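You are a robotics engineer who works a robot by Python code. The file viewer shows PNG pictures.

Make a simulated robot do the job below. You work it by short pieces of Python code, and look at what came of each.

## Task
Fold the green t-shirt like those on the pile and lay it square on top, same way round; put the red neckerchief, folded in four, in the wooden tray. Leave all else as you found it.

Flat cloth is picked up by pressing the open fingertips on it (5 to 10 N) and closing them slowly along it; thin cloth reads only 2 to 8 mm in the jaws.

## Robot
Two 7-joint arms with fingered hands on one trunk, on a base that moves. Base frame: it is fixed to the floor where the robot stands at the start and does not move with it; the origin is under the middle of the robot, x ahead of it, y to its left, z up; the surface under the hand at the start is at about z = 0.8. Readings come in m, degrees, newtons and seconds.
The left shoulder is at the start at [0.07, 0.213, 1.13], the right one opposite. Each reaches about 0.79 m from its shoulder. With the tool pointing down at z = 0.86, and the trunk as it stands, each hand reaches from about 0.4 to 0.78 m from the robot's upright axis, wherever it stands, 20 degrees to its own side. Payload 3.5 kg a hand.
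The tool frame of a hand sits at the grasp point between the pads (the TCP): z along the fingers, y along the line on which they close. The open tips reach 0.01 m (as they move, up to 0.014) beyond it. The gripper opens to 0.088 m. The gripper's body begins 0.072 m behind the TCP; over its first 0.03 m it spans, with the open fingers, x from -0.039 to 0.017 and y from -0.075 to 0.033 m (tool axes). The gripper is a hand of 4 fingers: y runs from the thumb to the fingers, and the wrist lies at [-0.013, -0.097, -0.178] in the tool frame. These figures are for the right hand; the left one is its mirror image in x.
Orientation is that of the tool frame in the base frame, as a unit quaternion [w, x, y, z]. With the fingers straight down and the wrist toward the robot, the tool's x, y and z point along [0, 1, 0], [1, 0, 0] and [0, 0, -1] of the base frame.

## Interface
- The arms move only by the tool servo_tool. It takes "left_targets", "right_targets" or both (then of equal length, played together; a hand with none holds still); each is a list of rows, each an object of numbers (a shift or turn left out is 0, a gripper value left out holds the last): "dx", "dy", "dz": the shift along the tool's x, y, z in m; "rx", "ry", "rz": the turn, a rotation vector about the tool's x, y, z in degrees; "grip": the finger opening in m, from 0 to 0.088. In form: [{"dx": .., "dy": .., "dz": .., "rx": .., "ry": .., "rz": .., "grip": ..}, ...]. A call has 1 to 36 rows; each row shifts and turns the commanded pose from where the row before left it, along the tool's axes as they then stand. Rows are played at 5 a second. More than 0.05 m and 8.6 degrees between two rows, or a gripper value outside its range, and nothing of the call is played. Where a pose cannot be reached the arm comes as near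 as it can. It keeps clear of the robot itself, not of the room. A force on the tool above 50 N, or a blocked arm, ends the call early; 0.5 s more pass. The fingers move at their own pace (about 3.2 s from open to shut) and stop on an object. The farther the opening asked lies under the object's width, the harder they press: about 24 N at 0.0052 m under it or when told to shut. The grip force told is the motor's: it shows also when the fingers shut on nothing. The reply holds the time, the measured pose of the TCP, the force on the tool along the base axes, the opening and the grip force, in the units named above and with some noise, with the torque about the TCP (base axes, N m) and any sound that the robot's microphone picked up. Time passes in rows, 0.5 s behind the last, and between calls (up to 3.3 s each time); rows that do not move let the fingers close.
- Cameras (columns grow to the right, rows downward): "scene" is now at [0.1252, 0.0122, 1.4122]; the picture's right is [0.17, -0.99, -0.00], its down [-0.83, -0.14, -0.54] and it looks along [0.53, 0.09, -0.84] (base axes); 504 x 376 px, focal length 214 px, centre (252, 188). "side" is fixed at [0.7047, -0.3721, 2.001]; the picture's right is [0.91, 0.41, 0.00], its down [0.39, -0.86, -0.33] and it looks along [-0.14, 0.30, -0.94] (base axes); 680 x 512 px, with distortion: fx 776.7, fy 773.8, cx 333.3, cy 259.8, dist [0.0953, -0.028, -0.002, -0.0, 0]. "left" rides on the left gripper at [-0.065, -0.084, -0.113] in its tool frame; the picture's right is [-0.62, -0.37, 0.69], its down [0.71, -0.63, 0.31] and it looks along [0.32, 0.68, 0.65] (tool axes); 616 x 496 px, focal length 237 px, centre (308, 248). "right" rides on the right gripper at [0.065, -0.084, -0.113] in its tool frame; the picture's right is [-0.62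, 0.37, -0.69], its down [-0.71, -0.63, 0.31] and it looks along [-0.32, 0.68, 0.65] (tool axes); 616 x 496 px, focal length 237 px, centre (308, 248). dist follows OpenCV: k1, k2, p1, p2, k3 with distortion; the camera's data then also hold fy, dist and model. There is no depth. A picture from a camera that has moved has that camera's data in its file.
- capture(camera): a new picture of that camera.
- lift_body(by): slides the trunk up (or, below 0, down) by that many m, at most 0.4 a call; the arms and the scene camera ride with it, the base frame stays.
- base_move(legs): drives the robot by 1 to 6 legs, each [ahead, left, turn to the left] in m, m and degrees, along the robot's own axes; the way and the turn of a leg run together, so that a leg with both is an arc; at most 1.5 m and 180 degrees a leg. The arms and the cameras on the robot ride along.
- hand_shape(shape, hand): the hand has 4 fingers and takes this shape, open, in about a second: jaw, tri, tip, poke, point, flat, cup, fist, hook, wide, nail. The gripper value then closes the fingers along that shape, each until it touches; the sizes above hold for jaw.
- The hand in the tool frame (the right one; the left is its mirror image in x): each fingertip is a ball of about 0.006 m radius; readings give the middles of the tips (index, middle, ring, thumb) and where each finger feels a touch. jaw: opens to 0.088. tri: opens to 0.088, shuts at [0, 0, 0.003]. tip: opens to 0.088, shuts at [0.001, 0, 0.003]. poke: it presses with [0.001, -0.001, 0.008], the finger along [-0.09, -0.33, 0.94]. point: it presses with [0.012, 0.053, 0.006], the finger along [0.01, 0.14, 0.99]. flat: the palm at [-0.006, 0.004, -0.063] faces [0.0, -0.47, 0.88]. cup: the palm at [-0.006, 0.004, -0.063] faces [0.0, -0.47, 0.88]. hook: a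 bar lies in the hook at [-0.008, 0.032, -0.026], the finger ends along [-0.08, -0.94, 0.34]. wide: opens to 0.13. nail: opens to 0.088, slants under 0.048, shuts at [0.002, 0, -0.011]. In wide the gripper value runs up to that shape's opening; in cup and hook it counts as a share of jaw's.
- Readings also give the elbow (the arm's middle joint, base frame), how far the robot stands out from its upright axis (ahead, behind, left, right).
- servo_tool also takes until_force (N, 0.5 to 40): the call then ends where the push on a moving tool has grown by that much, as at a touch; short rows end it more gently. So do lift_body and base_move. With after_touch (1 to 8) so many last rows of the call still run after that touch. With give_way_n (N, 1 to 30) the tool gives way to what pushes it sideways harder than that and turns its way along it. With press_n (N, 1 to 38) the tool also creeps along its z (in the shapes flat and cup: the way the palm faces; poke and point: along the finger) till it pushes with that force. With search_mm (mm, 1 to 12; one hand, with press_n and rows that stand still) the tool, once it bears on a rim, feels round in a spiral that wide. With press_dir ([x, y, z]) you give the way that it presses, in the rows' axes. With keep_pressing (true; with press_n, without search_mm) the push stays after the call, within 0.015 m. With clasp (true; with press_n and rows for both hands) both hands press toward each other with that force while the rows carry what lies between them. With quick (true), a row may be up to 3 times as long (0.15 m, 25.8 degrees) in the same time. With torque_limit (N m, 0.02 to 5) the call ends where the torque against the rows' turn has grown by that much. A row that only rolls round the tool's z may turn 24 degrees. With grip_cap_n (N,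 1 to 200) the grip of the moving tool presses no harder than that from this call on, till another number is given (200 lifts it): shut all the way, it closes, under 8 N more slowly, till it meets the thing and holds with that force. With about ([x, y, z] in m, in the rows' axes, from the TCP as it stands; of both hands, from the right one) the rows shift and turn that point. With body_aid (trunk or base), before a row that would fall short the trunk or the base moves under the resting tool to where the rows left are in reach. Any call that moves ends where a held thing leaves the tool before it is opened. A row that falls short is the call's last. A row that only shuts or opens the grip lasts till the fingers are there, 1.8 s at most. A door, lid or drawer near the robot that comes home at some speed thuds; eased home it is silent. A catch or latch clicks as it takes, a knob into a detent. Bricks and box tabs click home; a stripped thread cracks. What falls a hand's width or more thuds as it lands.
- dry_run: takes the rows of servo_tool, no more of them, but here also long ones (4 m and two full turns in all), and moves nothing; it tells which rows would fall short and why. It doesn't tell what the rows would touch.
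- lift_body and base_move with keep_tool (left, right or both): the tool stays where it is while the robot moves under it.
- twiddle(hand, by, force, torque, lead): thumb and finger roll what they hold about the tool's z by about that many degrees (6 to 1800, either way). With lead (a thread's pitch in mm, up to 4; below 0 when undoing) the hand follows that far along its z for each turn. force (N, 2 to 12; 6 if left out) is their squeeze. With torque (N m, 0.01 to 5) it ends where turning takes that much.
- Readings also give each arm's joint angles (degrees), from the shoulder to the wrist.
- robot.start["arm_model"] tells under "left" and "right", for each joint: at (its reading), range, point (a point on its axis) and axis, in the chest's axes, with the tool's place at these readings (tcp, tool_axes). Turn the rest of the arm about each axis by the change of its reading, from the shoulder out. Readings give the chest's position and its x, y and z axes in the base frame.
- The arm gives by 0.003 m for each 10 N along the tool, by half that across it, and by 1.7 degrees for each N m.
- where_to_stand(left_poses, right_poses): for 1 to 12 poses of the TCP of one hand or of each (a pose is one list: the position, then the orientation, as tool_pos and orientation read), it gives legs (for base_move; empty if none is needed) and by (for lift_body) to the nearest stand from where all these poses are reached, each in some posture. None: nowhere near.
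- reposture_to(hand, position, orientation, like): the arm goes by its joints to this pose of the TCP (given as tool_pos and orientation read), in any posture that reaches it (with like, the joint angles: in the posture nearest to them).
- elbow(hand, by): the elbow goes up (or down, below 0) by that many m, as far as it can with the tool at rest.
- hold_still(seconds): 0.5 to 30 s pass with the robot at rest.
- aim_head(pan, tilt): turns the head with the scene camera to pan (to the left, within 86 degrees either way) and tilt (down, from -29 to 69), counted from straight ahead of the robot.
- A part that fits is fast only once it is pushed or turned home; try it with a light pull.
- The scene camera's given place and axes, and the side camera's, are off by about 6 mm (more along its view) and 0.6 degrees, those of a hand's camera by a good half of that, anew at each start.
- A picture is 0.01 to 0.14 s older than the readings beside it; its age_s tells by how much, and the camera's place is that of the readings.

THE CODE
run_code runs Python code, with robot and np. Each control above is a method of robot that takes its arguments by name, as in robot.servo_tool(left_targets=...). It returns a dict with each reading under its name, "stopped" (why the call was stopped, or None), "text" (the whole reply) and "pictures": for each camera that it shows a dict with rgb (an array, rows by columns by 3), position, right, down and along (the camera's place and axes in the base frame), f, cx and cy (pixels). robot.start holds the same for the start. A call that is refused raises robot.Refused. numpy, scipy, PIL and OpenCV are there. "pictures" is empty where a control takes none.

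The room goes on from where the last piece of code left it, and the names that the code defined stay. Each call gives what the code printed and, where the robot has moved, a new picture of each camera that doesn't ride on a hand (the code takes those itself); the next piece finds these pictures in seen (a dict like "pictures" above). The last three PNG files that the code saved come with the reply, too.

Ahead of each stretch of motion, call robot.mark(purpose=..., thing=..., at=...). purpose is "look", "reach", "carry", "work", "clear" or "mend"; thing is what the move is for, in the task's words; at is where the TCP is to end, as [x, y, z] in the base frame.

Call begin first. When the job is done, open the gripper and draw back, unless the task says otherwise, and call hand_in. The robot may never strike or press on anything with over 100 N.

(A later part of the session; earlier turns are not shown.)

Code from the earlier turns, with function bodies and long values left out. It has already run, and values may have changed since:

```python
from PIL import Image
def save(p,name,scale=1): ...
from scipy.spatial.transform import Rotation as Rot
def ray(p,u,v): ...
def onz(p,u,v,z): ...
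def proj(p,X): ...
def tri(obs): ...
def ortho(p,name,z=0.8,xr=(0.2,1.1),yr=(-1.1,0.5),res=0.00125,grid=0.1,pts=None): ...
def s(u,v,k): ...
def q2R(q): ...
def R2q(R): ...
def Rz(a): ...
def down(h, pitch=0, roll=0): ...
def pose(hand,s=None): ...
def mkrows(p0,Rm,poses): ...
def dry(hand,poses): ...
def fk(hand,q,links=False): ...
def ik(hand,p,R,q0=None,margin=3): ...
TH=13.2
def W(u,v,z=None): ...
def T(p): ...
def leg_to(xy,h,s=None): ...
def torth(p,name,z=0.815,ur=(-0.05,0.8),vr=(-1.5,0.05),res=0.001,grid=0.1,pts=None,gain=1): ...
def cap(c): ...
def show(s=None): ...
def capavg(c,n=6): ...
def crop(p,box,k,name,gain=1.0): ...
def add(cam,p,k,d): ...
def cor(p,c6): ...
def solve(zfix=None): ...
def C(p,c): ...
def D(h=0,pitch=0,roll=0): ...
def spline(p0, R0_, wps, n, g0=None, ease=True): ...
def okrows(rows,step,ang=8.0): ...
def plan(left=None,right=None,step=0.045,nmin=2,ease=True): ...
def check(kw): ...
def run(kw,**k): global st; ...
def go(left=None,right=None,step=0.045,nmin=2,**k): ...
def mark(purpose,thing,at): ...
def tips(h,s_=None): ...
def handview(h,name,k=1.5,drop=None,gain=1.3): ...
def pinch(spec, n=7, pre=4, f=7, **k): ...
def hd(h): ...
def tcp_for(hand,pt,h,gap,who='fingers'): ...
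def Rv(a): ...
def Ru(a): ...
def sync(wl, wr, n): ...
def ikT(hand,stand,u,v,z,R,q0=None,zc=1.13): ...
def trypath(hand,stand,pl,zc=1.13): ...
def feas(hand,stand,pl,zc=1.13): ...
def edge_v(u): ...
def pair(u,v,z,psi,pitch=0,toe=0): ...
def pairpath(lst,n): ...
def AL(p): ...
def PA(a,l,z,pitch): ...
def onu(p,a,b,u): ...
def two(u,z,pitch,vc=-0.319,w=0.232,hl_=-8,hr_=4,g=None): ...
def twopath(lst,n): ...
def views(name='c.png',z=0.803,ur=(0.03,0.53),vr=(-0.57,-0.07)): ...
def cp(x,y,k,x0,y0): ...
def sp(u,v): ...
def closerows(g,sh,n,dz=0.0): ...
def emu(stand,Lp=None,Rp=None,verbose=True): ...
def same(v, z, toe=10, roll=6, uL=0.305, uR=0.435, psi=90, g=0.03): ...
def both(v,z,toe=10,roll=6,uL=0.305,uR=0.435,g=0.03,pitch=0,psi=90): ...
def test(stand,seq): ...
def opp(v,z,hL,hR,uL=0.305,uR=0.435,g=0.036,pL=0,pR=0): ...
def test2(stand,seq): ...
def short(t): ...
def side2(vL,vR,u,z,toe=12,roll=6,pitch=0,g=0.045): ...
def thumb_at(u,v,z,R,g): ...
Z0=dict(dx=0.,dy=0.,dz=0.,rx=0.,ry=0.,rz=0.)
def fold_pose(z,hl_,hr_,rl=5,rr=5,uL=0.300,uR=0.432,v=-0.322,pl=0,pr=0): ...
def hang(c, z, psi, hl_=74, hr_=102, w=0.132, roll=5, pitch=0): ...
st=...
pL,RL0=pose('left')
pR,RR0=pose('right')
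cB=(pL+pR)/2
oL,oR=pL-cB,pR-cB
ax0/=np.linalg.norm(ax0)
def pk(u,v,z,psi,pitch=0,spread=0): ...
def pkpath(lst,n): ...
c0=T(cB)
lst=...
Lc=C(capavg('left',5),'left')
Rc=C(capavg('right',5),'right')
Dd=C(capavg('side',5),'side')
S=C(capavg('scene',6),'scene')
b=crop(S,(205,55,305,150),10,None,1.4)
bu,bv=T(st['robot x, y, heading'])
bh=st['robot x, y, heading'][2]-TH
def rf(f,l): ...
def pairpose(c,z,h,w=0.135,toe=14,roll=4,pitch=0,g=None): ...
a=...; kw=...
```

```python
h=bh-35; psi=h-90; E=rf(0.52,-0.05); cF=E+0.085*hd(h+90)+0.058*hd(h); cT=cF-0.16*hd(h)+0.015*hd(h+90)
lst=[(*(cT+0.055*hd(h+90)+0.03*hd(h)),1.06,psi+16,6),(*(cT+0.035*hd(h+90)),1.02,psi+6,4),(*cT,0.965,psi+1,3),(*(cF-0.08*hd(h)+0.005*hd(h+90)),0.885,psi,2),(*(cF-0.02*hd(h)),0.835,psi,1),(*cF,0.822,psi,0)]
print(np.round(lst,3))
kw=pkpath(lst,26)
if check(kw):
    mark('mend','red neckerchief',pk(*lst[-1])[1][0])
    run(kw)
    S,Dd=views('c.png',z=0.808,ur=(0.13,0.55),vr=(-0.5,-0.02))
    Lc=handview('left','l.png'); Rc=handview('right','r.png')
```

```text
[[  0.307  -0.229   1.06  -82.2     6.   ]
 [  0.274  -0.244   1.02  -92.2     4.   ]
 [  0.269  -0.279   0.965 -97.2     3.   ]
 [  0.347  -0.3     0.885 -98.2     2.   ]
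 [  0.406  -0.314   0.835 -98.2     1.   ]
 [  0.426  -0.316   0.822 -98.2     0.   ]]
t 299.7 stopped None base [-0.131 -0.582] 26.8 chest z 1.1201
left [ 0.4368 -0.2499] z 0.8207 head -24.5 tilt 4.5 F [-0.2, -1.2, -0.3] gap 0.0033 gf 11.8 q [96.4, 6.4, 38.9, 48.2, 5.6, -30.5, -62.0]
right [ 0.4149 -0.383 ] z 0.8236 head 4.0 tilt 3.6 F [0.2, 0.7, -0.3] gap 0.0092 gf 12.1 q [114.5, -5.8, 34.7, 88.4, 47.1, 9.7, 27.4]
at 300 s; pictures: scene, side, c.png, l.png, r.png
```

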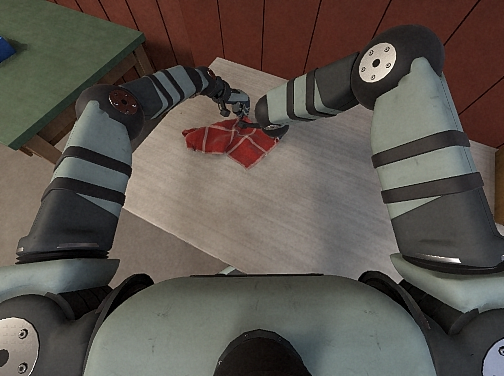

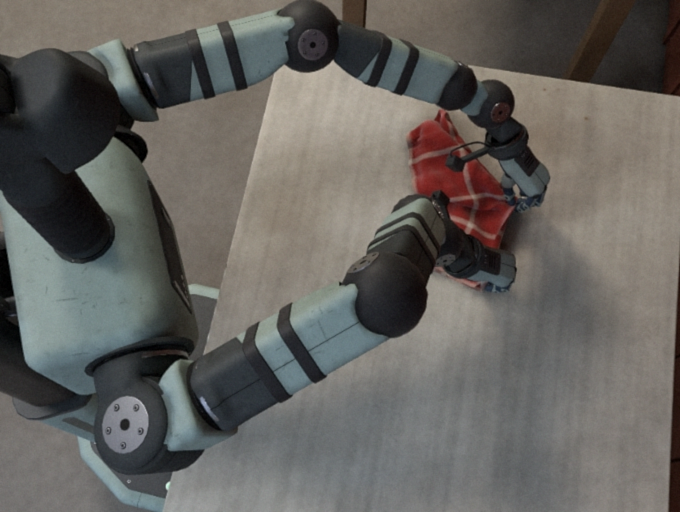

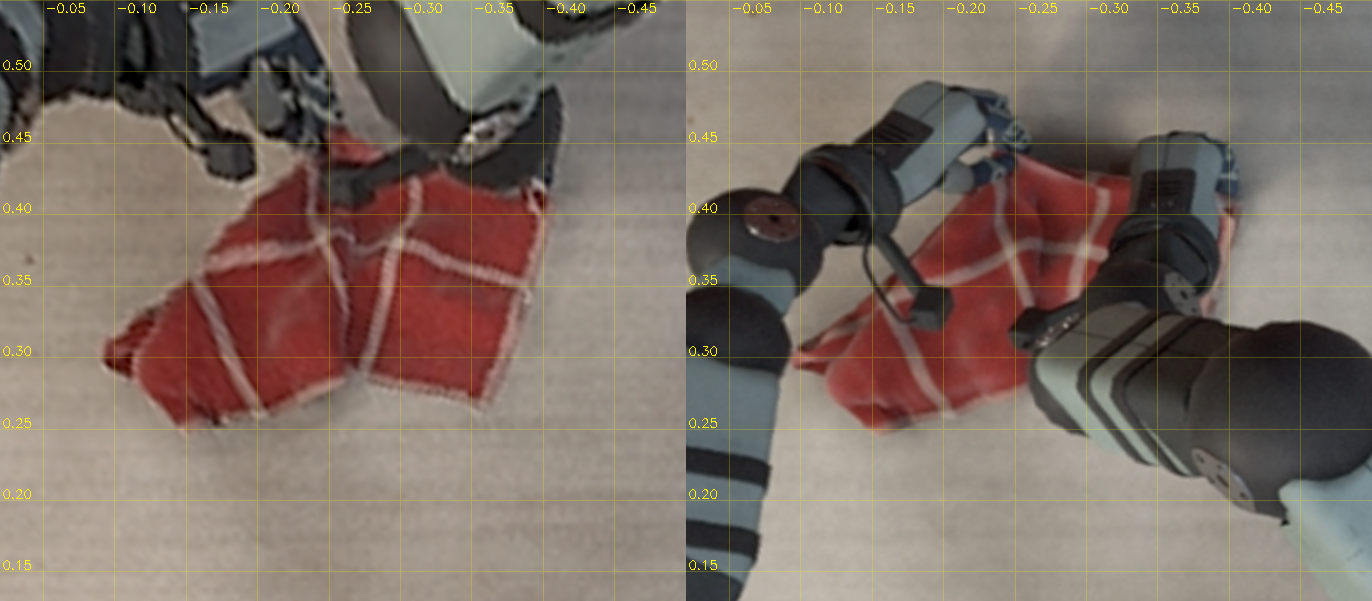

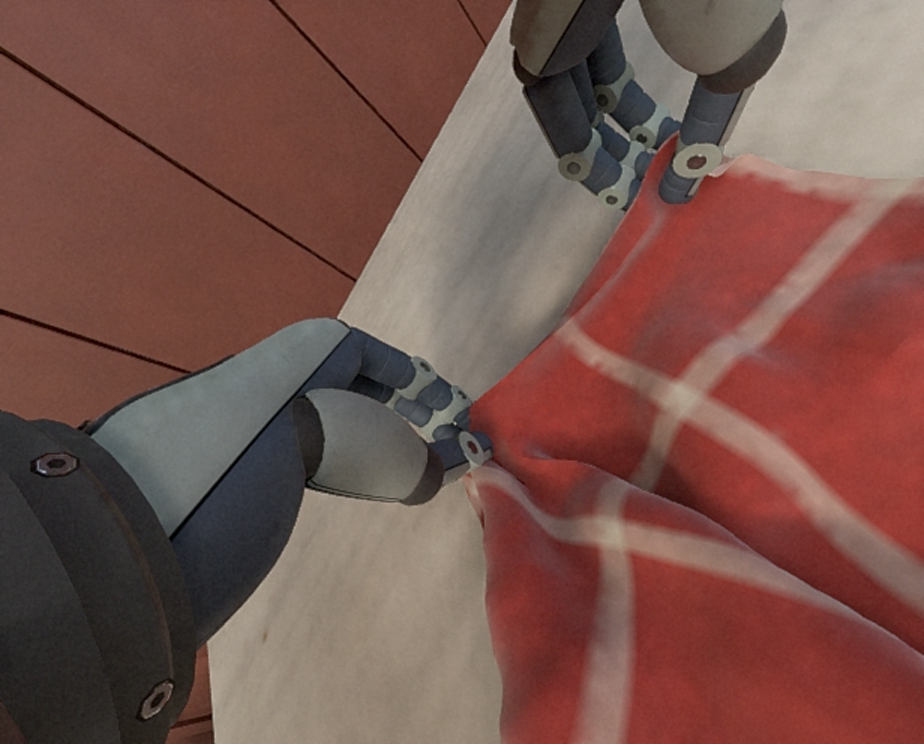

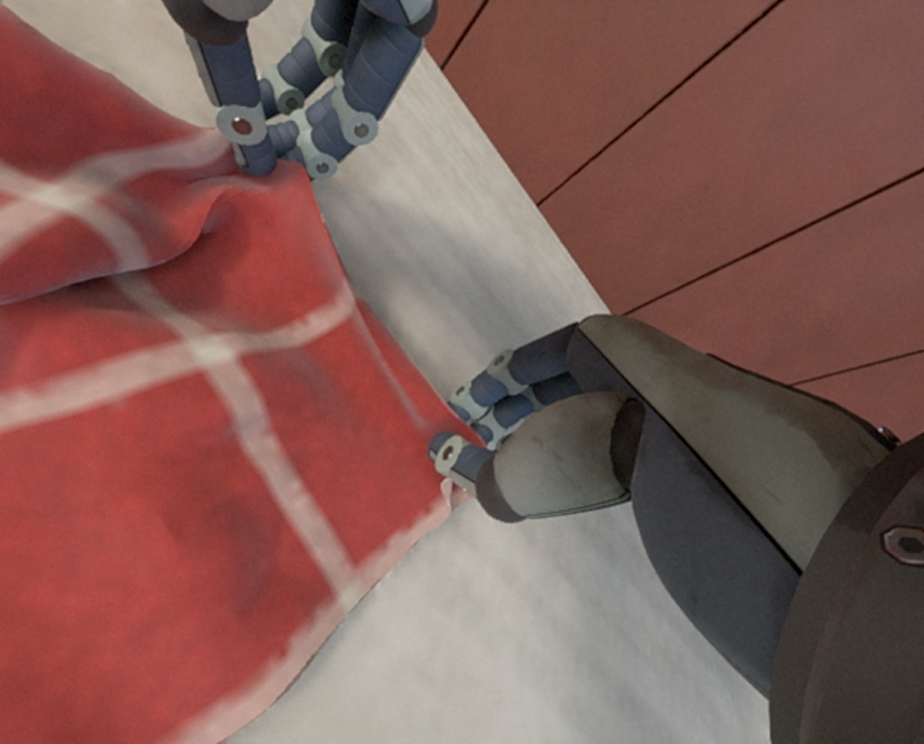

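```python
def release_rows(h,g=0.036,n=3,sh=0.8,dz=0.0):
    g0=st[h+'_finger_gap']
    return [dict(Z0,dy=sh*(g-g0)/2/n,dz=dz/n,grip=round(g0+(g-g0)*i/n,4)) for i in range(1,n+1)]
def after(h,rows):
    p,R=pose(h)
    for r in rows:
        p=p+R@np.array([r['dx'],r['dy'],r['dz']]); R=R@Rot.from_rotvec([r['rx'],r['ry'],r['rz']],degrees=True).as_matrix()
    return p,R
def chain(pre,ws,n):
    kw={}
    for h in pre:
        p,R=after(h,pre[h]); kw[h+'_targets']=pre[h]+mkrows(p,R,spline(p,R,ws[h],n))
    assert all(okrows(v,0.049,8.5) for v in kw.values())
    return kw
pre={h:release_rows(h,0.04,4,0.8,0.003) for h in ('left','right')}
ws={'left':[(W(0.448,-0.256,0.855),D(-20,0,-4),0.04),(W(0.37,-0.275,0.895),D(15,0,-4),0.04),(W(0.285,-0.345,0.885),D(55,0,-4),0.04)],
    'right':[(W(0.428,-0.386,0.857),D(12,0,4),0.04),(W(0.425,-0.42,0.895),D(50,0,4),0.04),(W(0.415,-0.425,0.885),D(85,0,4),0.04)]}
kw=chain(pre,ws,17)
if check(kw):
    mark('mend','red neckerchief',ws['right'][-1][0])
    run(kw)
    S,Dd=views('c.png',z=0.806,ur=(0.15,0.53),vr=(-0.48,-0.05))
    Lc=handview('left','l.png',drop=0.805); Rc=handview('right','r.png',drop=0.805)
```

```text
t 304.9 stopped None base [-0.131 -0.582] 26.8 chest z 1.121
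left [ 0.2854 -0.346 ] z 0.8857 head 55.0 tilt 3.7 F [0.0, 0.0, -0.5] gap 0.0389 gf 0.1 q [121.0, -6.1, 56.2, 105.7, 71.5, 7.7, 46.8]
right [ 0.4157 -0.4254] z 0.8847 head 84.7 tilt 4.4 F [0.1, -0.3, -0.1] gap 0.0389 gf 0.1 q [122.8, 19.4, 21.4, 89.0, -7.2, -22.7, -60.2]
at 305 s; pictures: scene, side, c.png, l.png, r.png
```

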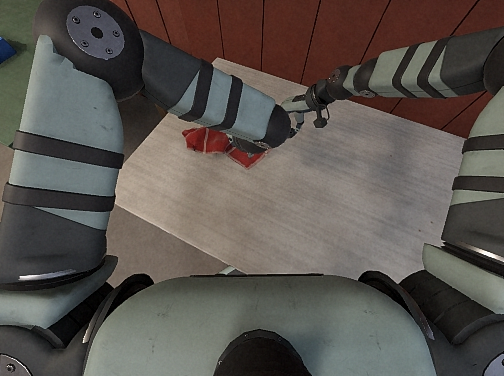

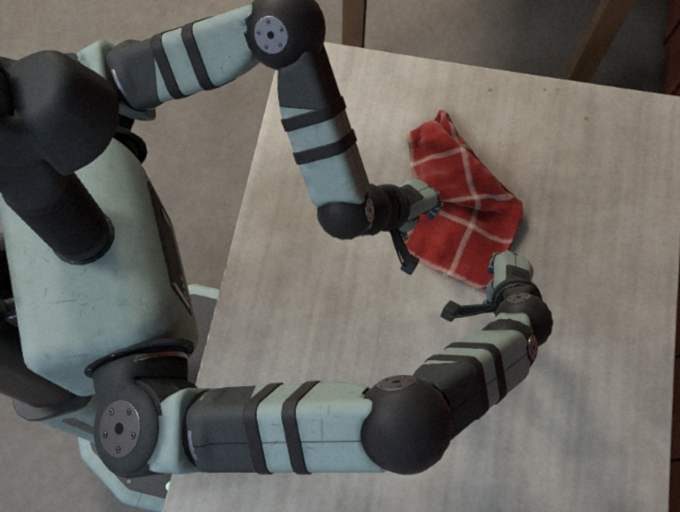

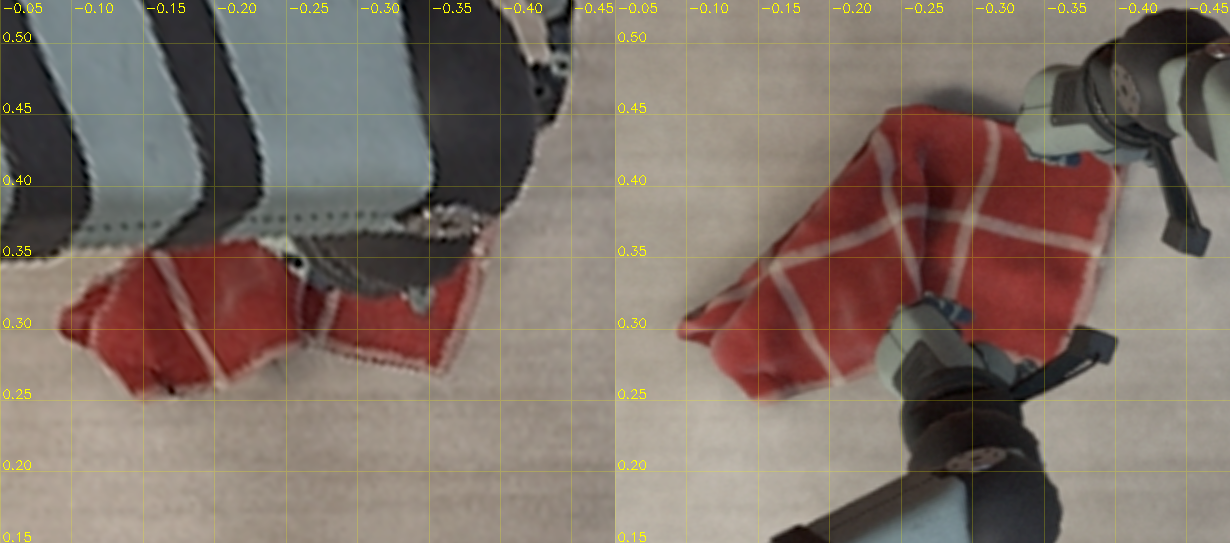

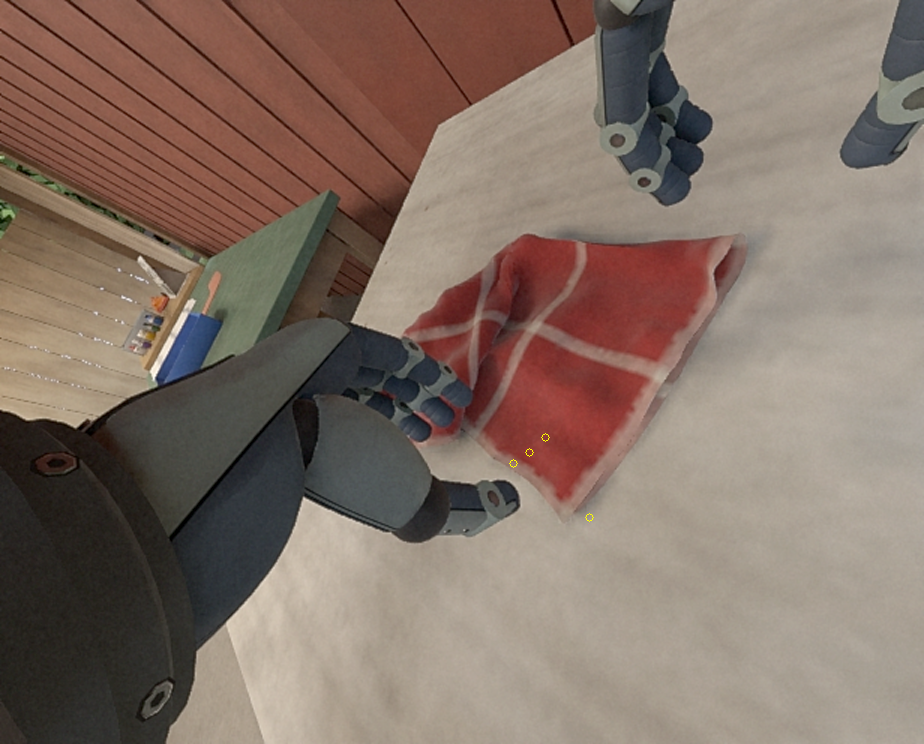

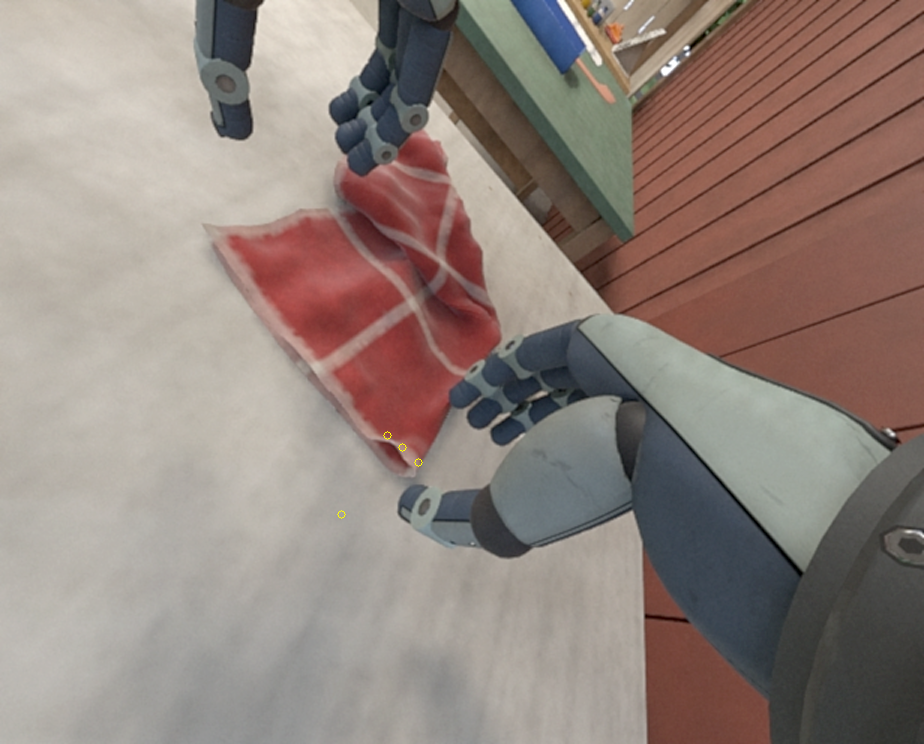

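```python
Lc=C(capavg('left',4),'left'); Rc=C(capavg('right',4),'right')
ims=[torth(p,None,z=0.804,ur=(0.24,0.47),vr=(-0.44,-0.26),res=0.00028,grid=0.02,gain=1.1) for p in (Lc,Rc)]
Image.fromarray(np.hstack(ims)).save('c.png')
a=crop(Lc,(310,230,450,360),6,None,1.1); b=crop(Rc,(120,120,260,250),6,None,1.1); Image.fromarray(np.hstack([a,b])).save('z.png')
```

```text
at 305 s; pictures: c.png, z.png
```

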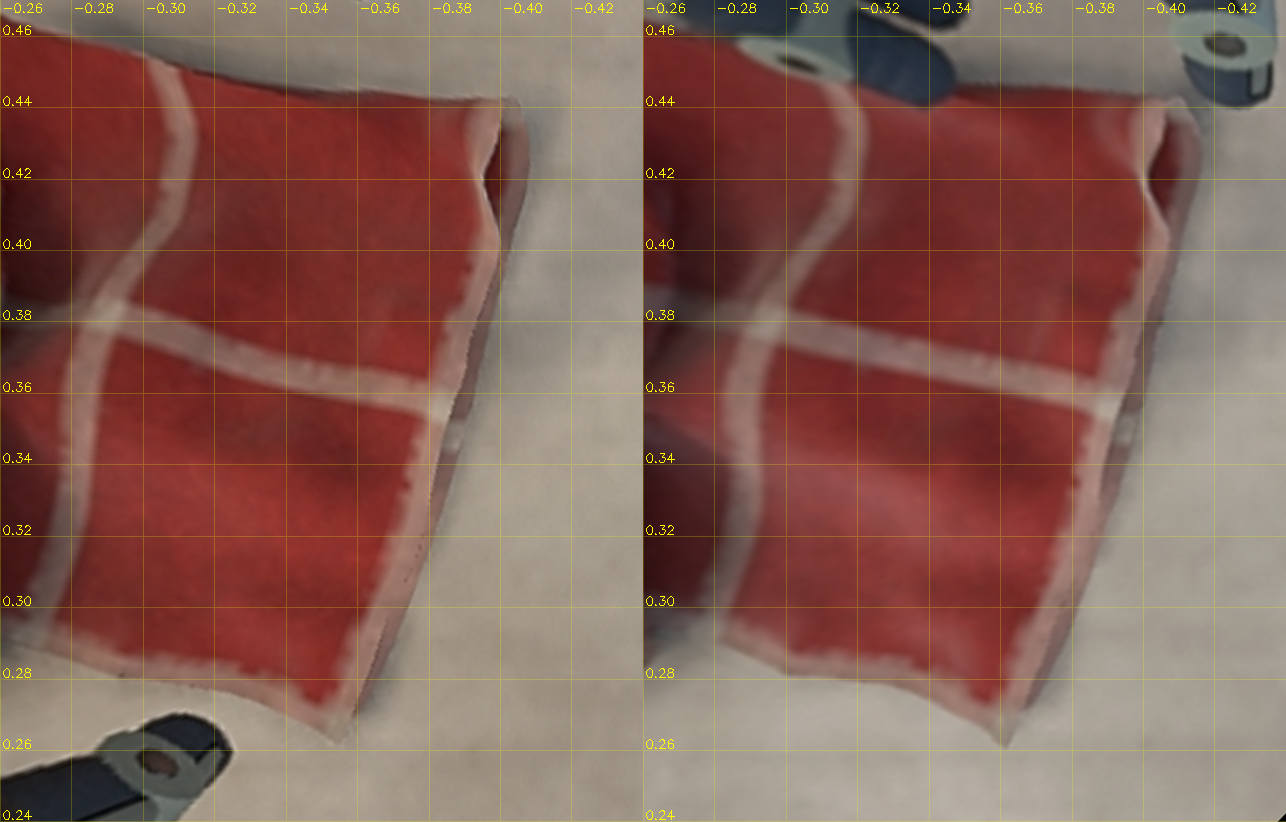

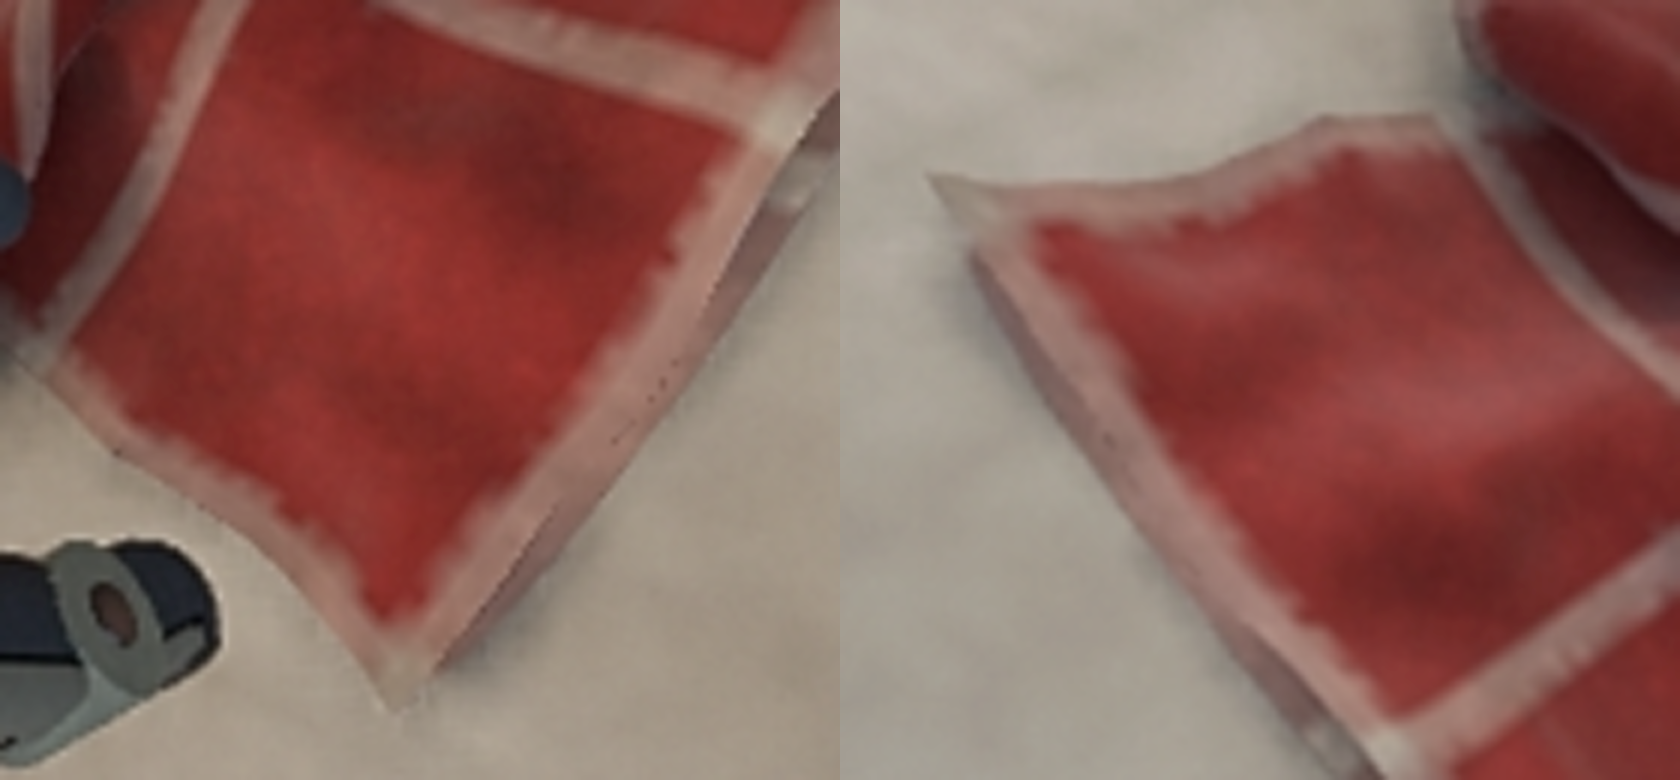

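```python
G5=0.039; hL,hR=66,92
tL=tcp_for('left',(0.2865,-0.3785),hL,G5,'thumb'); tR=tcp_for('right',(0.427,-0.419),hR,G5,'thumb'); print(tL,tR)
RL,RR=D(hL,4,-5),D(hR,4,5)
Lw=[(W(tL[0]-0.002,tL[1],0.845),RL,G5),(W(*tL,0.8135),RL,G5)]
Rw=[(W(tR[0]-0.002,tR[1]-0.004,0.848),RR,G5),(W(*tR,0.8165),RR,G5)]
kw=sync(Lw,Rw,8)
chk={h:kw[h+'_targets']+[dict(Z0,dz=0.007),dict(Z0,dy=0.017)] for h in ('left','right')}
if check({h+'_targets':v for h,v in chk.items()}):
    mark('mend','red neckerchief',Rw[-1][0])
    run(kw); print(np.round([np.r_[T(t),t[2]] for h in ('left','right') for t in tips(h)],4))
    Lc=handview('left','l.png'); Rc=handview('right','r.png')
```

```text
[ 0.29687178 -0.35520459] [ 0.42611006 -0.39351553]
t 307.4 stopped None base [-0.131 -0.582] 26.8 chest z 1.121
left [ 0.2968 -0.355 ] z 0.8125 head 66.0 tilt 6.2 F [0.1, -0.1, -0.4] gap 0.0389 gf 0.0 q [109.0, -18.6, 48.7, 92.0, 74.6, 9.3, 59.4]
right [ 0.426  -0.3937] z 0.8172 head 92.1 tilt 6.1 F [-0.1, 0.0, 0.4] gap 0.0389 gf 0.1 q [106.6, 16.0, 23.7, 72.8, -15.0, -26.7, -66.1]
[[ 0.3123 -0.3347  0.8123]
 [ 0.2994 -0.3281  0.81  ]
 [ 0.2863 -0.3219  0.8126]
 [ 0.2866 -0.378   0.8077]
 [ 0.4199 -0.3692  0.8163]
 [ 0.4332 -0.3676  0.8137]
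 [ 0.4475 -0.367   0.8176]
 [ 0.4265 -0.4197  0.8141]]
at 307 s; pictures: scene, side, l.png, r.png
```

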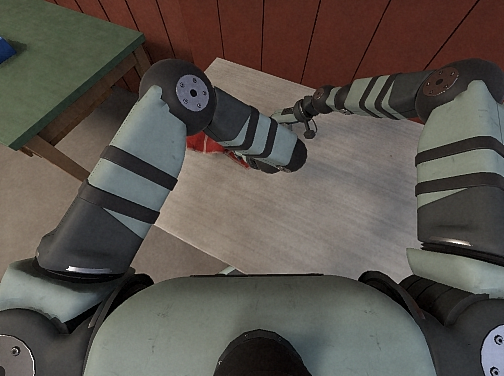

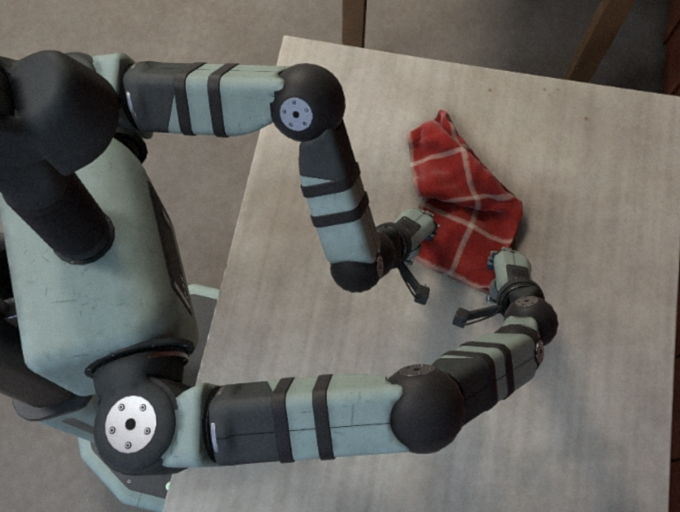

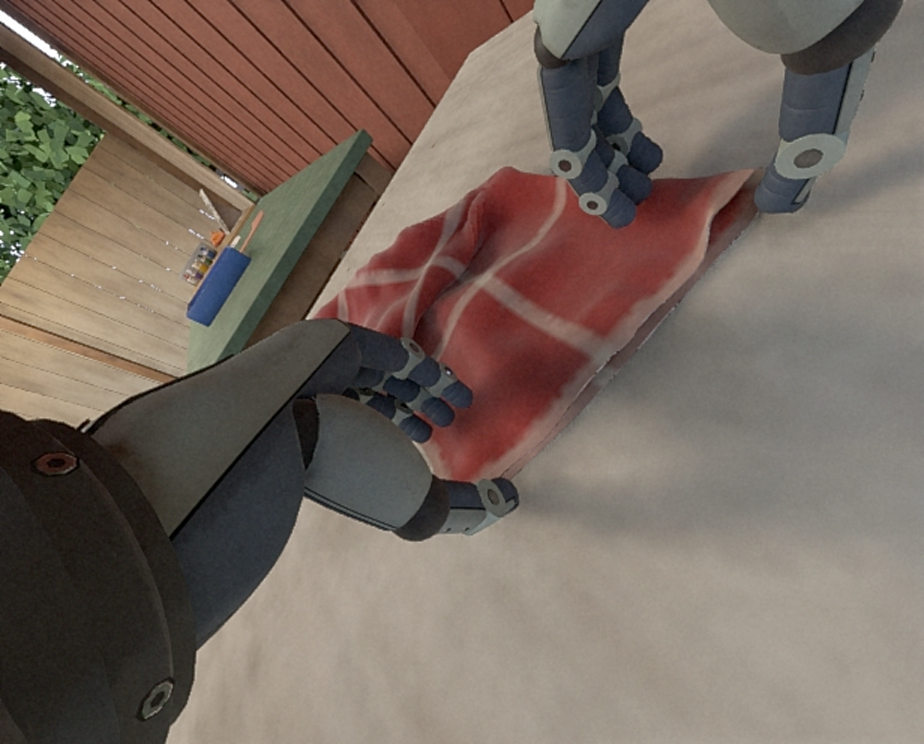

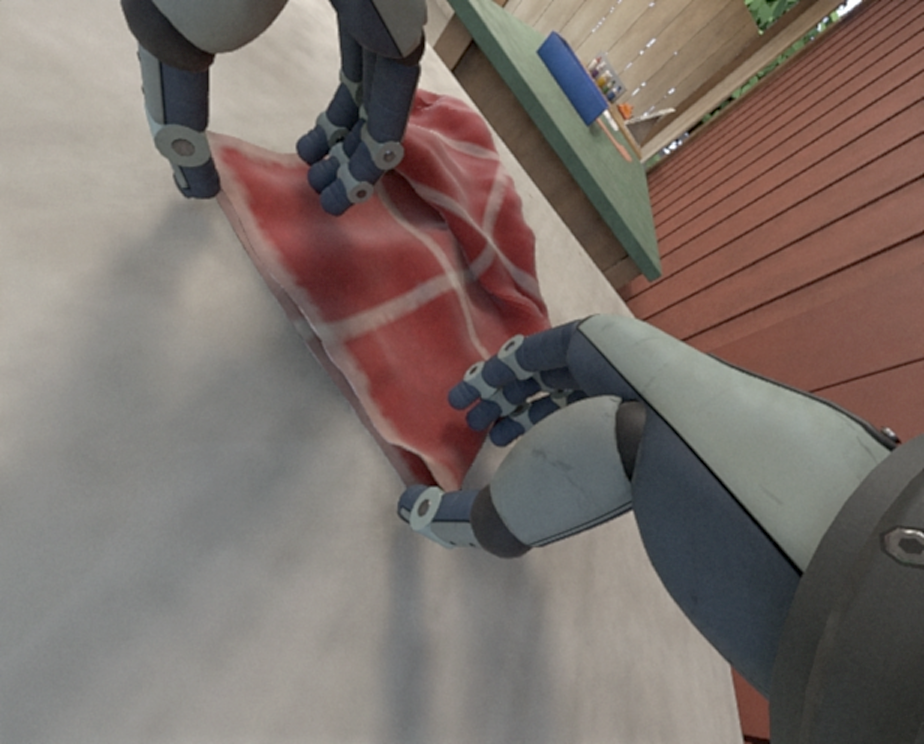

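```python
mark('mend','red neckerchief',W(0.4255,-0.377,0.813))
pinch({'left':(G5,-0.85),'right':(G5,-0.85)},n=9,pre=4,f=4.5,grip_cap_n=12)
print(st['left_fingertips'],st['right_fingertips'])
Lc=C(cap('left'),'left'); Rc=C(cap('right'),'right')
a=np.hstack([crop(Lc,(260,60,560,360),2.4,None,1.3),crop(Rc,(70,60,370,360),2.4,None,1.3)]); Image.fromarray(a).save('z.png')
```

```text
t 310.9 stopped None base [-0.131 -0.582] 26.8 chest z 1.121
left [ 0.3041 -0.3401] z 0.8067 head 65.9 tilt 6.5 F [0.3, -1.0, 4.3] gap 0.0092 gf 12.3 q [108.0, -17.3, 46.5, 90.1, 72.3, 10.3, 56.7]
right [ 0.4244 -0.3771] z 0.8107 head 92.1 tilt 6.2 F [0.8, -1.2, 5.7] gap 0.0081 gf 11.6 q [104.1, 13.7, 24.8, 69.2, -14.8, -27.0, -64.9]
[[-0.0045, 0.0093, 0.0033], [0.0089, 0.0081, 0.0023], [0.0232, 0.0054, 0.0002], [-0.0005, -0.0035, 0.0]] [[0.0049, 0.0075, 0.003], [-0.0096, 0.0079, 0.0012], [-0.0227, 0.0034, 0.0001], [0.0023, -0.0041, 0.0002]]
at 311 s; pictures: scene, side, z.png
```

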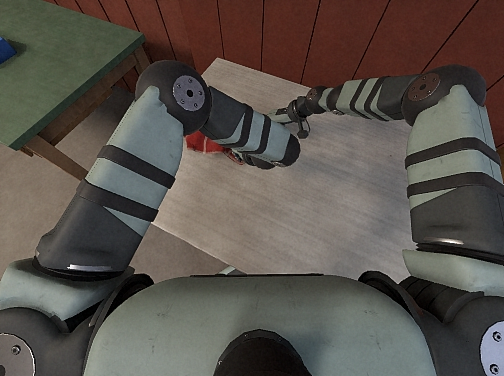

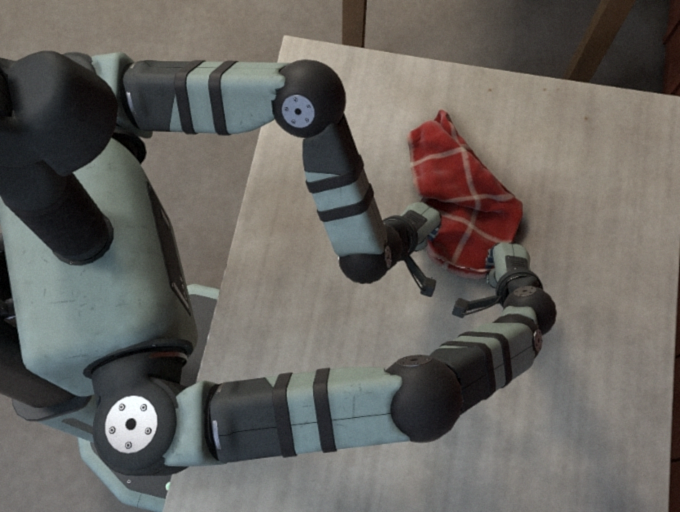

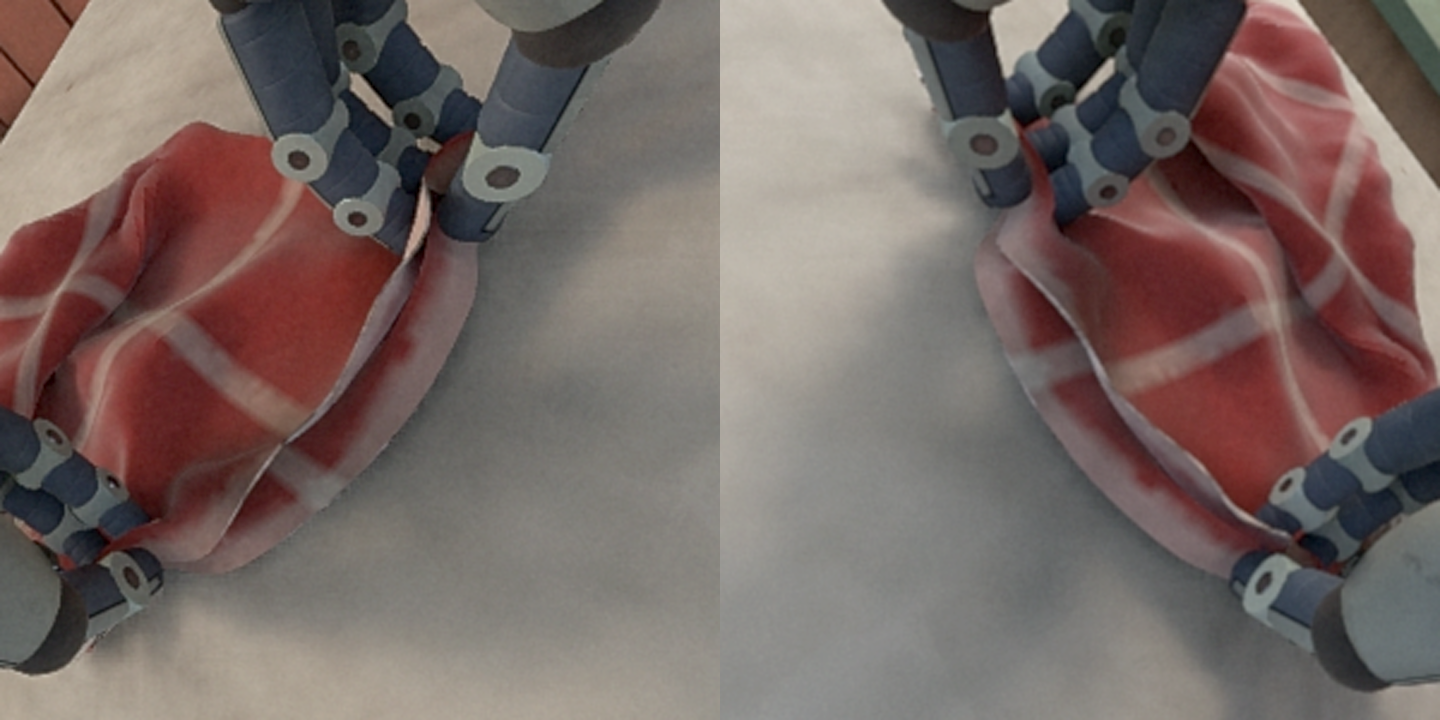

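```python
pL,RL0=pose('left'); pR,RR0=pose('right'); cB=(pL+pR)/2; oL,oR=pL-cB,pR-cB
ax0=np.r_[(pL-pR)[:2],0]; ax0/=np.linalg.norm(ax0); c0=T(cB); h0=np.degrees(np.arctan2(ax0[1],ax0[0]))-TH-90
print(c0,cB[2],h0,np.linalg.norm(pL-pR))
n_=hd(h0)
lst=[(*c0,0.83,0,0,0.002),(*(c0+0.012*n_),0.875,-2,0,0.006)]
kw=pkpath(lst,7)
if check(kw):
    mark('mend','red neckerchief',pk(*lst[-1])[1][0])
    run(kw)
    Lc=handview('left','l.png'); Rc=handview('right','r.png')
```

```text
[ 0.36423728 -0.35859846] 0.8087 72.92840234166775 0.12595082373688554
t 312.8 stopped None base [-0.131 -0.582] 26.8 chest z 1.1209
left [ 0.3061 -0.3247] z 0.8707 head 63.9 tilt 6.2 F [-0.1, -0.1, -0.6] gap 0.0089 gf 11.6 q [118.0, -11.4, 51.1, 97.1, 72.9, 6.6, 52.3]
right [ 0.4307 -0.3679] z 0.8747 head 90.3 tilt 6.3 F [-0.1, -0.1, -0.2] gap 0.007 gf 11.9 q [112.7, 14.0, 25.6, 72.5, -12.4, -29.8, -60.0]
at 313 s; pictures: scene, side, l.png, r.png
```

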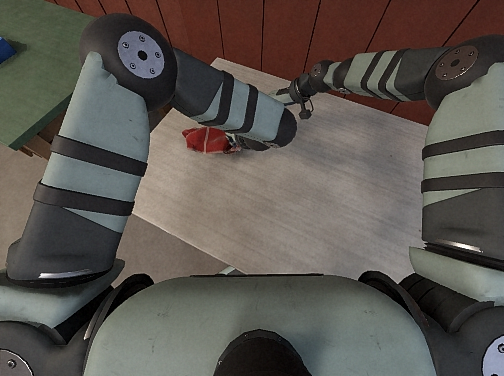

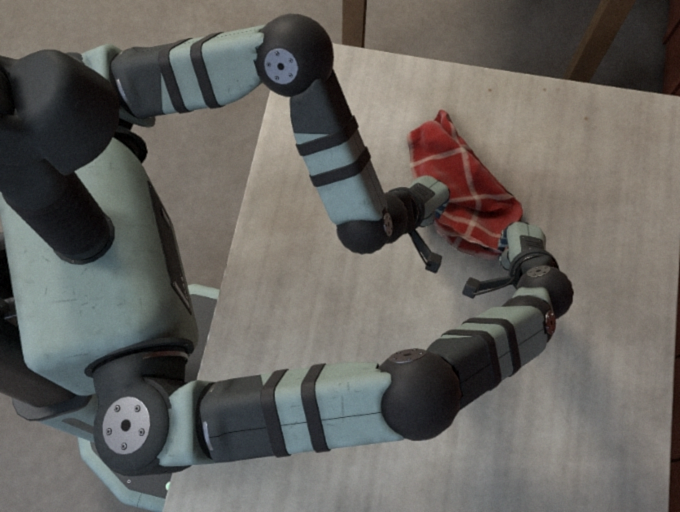

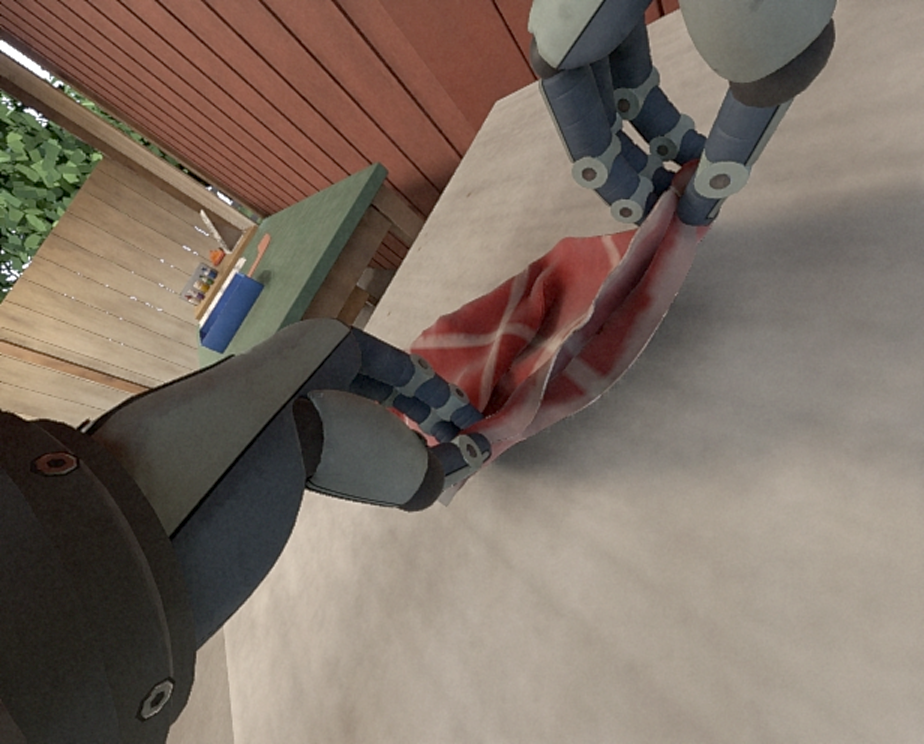

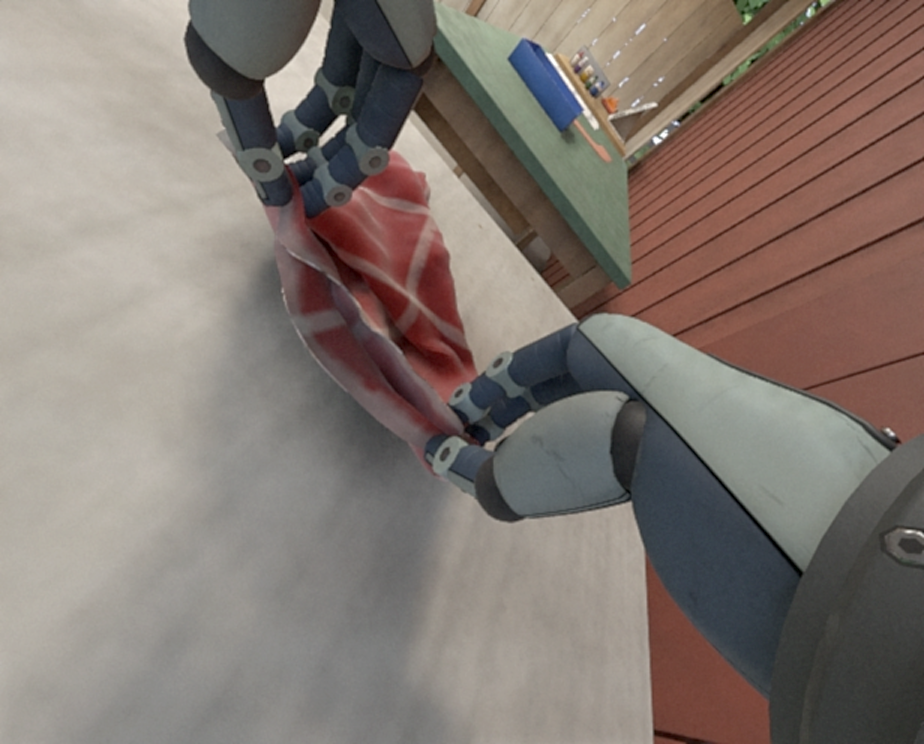

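```python
e=bh-h0; cE=rf(0.60,0.0)
lst=[(*(c0+0.04*n_),0.95,0.12*e,2,0.010),(0.385,-0.30,1.05,0.45*e,6,0.011),(0.40,-0.305,1.13,0.8*e,11,0.011),(*cE,1.18,e,15,0.011)]
kw=pkpath(lst,22)
if check(kw):
    mark('mend','red neckerchief',pk(*lst[-1])[1][0])
    run(kw)
    Lc=handview('left','l.png'); Rc=handview('right','r.png')
    S=C(capavg('scene',4),'scene'); Dd=C(capavg('side',4),'side')
    Image.fromarray(np.hstack([crop(S,(180,0,330,170),5,None,1.4),crop(Dd,(400,100,570,270),5,None,1.4)])).save('s.png')
```

```text
t 318.3 stopped None base [-0.131 -0.582] 26.8 chest z 1.1201
left [ 0.3715 -0.2505] z 1.178 head 19.7 tilt 19.6 F [-0.1, -0.4, -0.9] gap 0.0089 gf 11.9 q [148.9, 17.6, 52.3, 92.0, 44.6, -3.8, -17.8]
right [ 0.4346 -0.3733] z 1.1819 head 46.6 tilt 18.2 F [0.0, 0.8, 0.3] gap 0.007 gf 12.1 q [156.9, 12.6, 33.4, 92.2, 20.3, -13.6, -20.1]
at 318 s; pictures: scene, side, l.png, r.png, s.png
```

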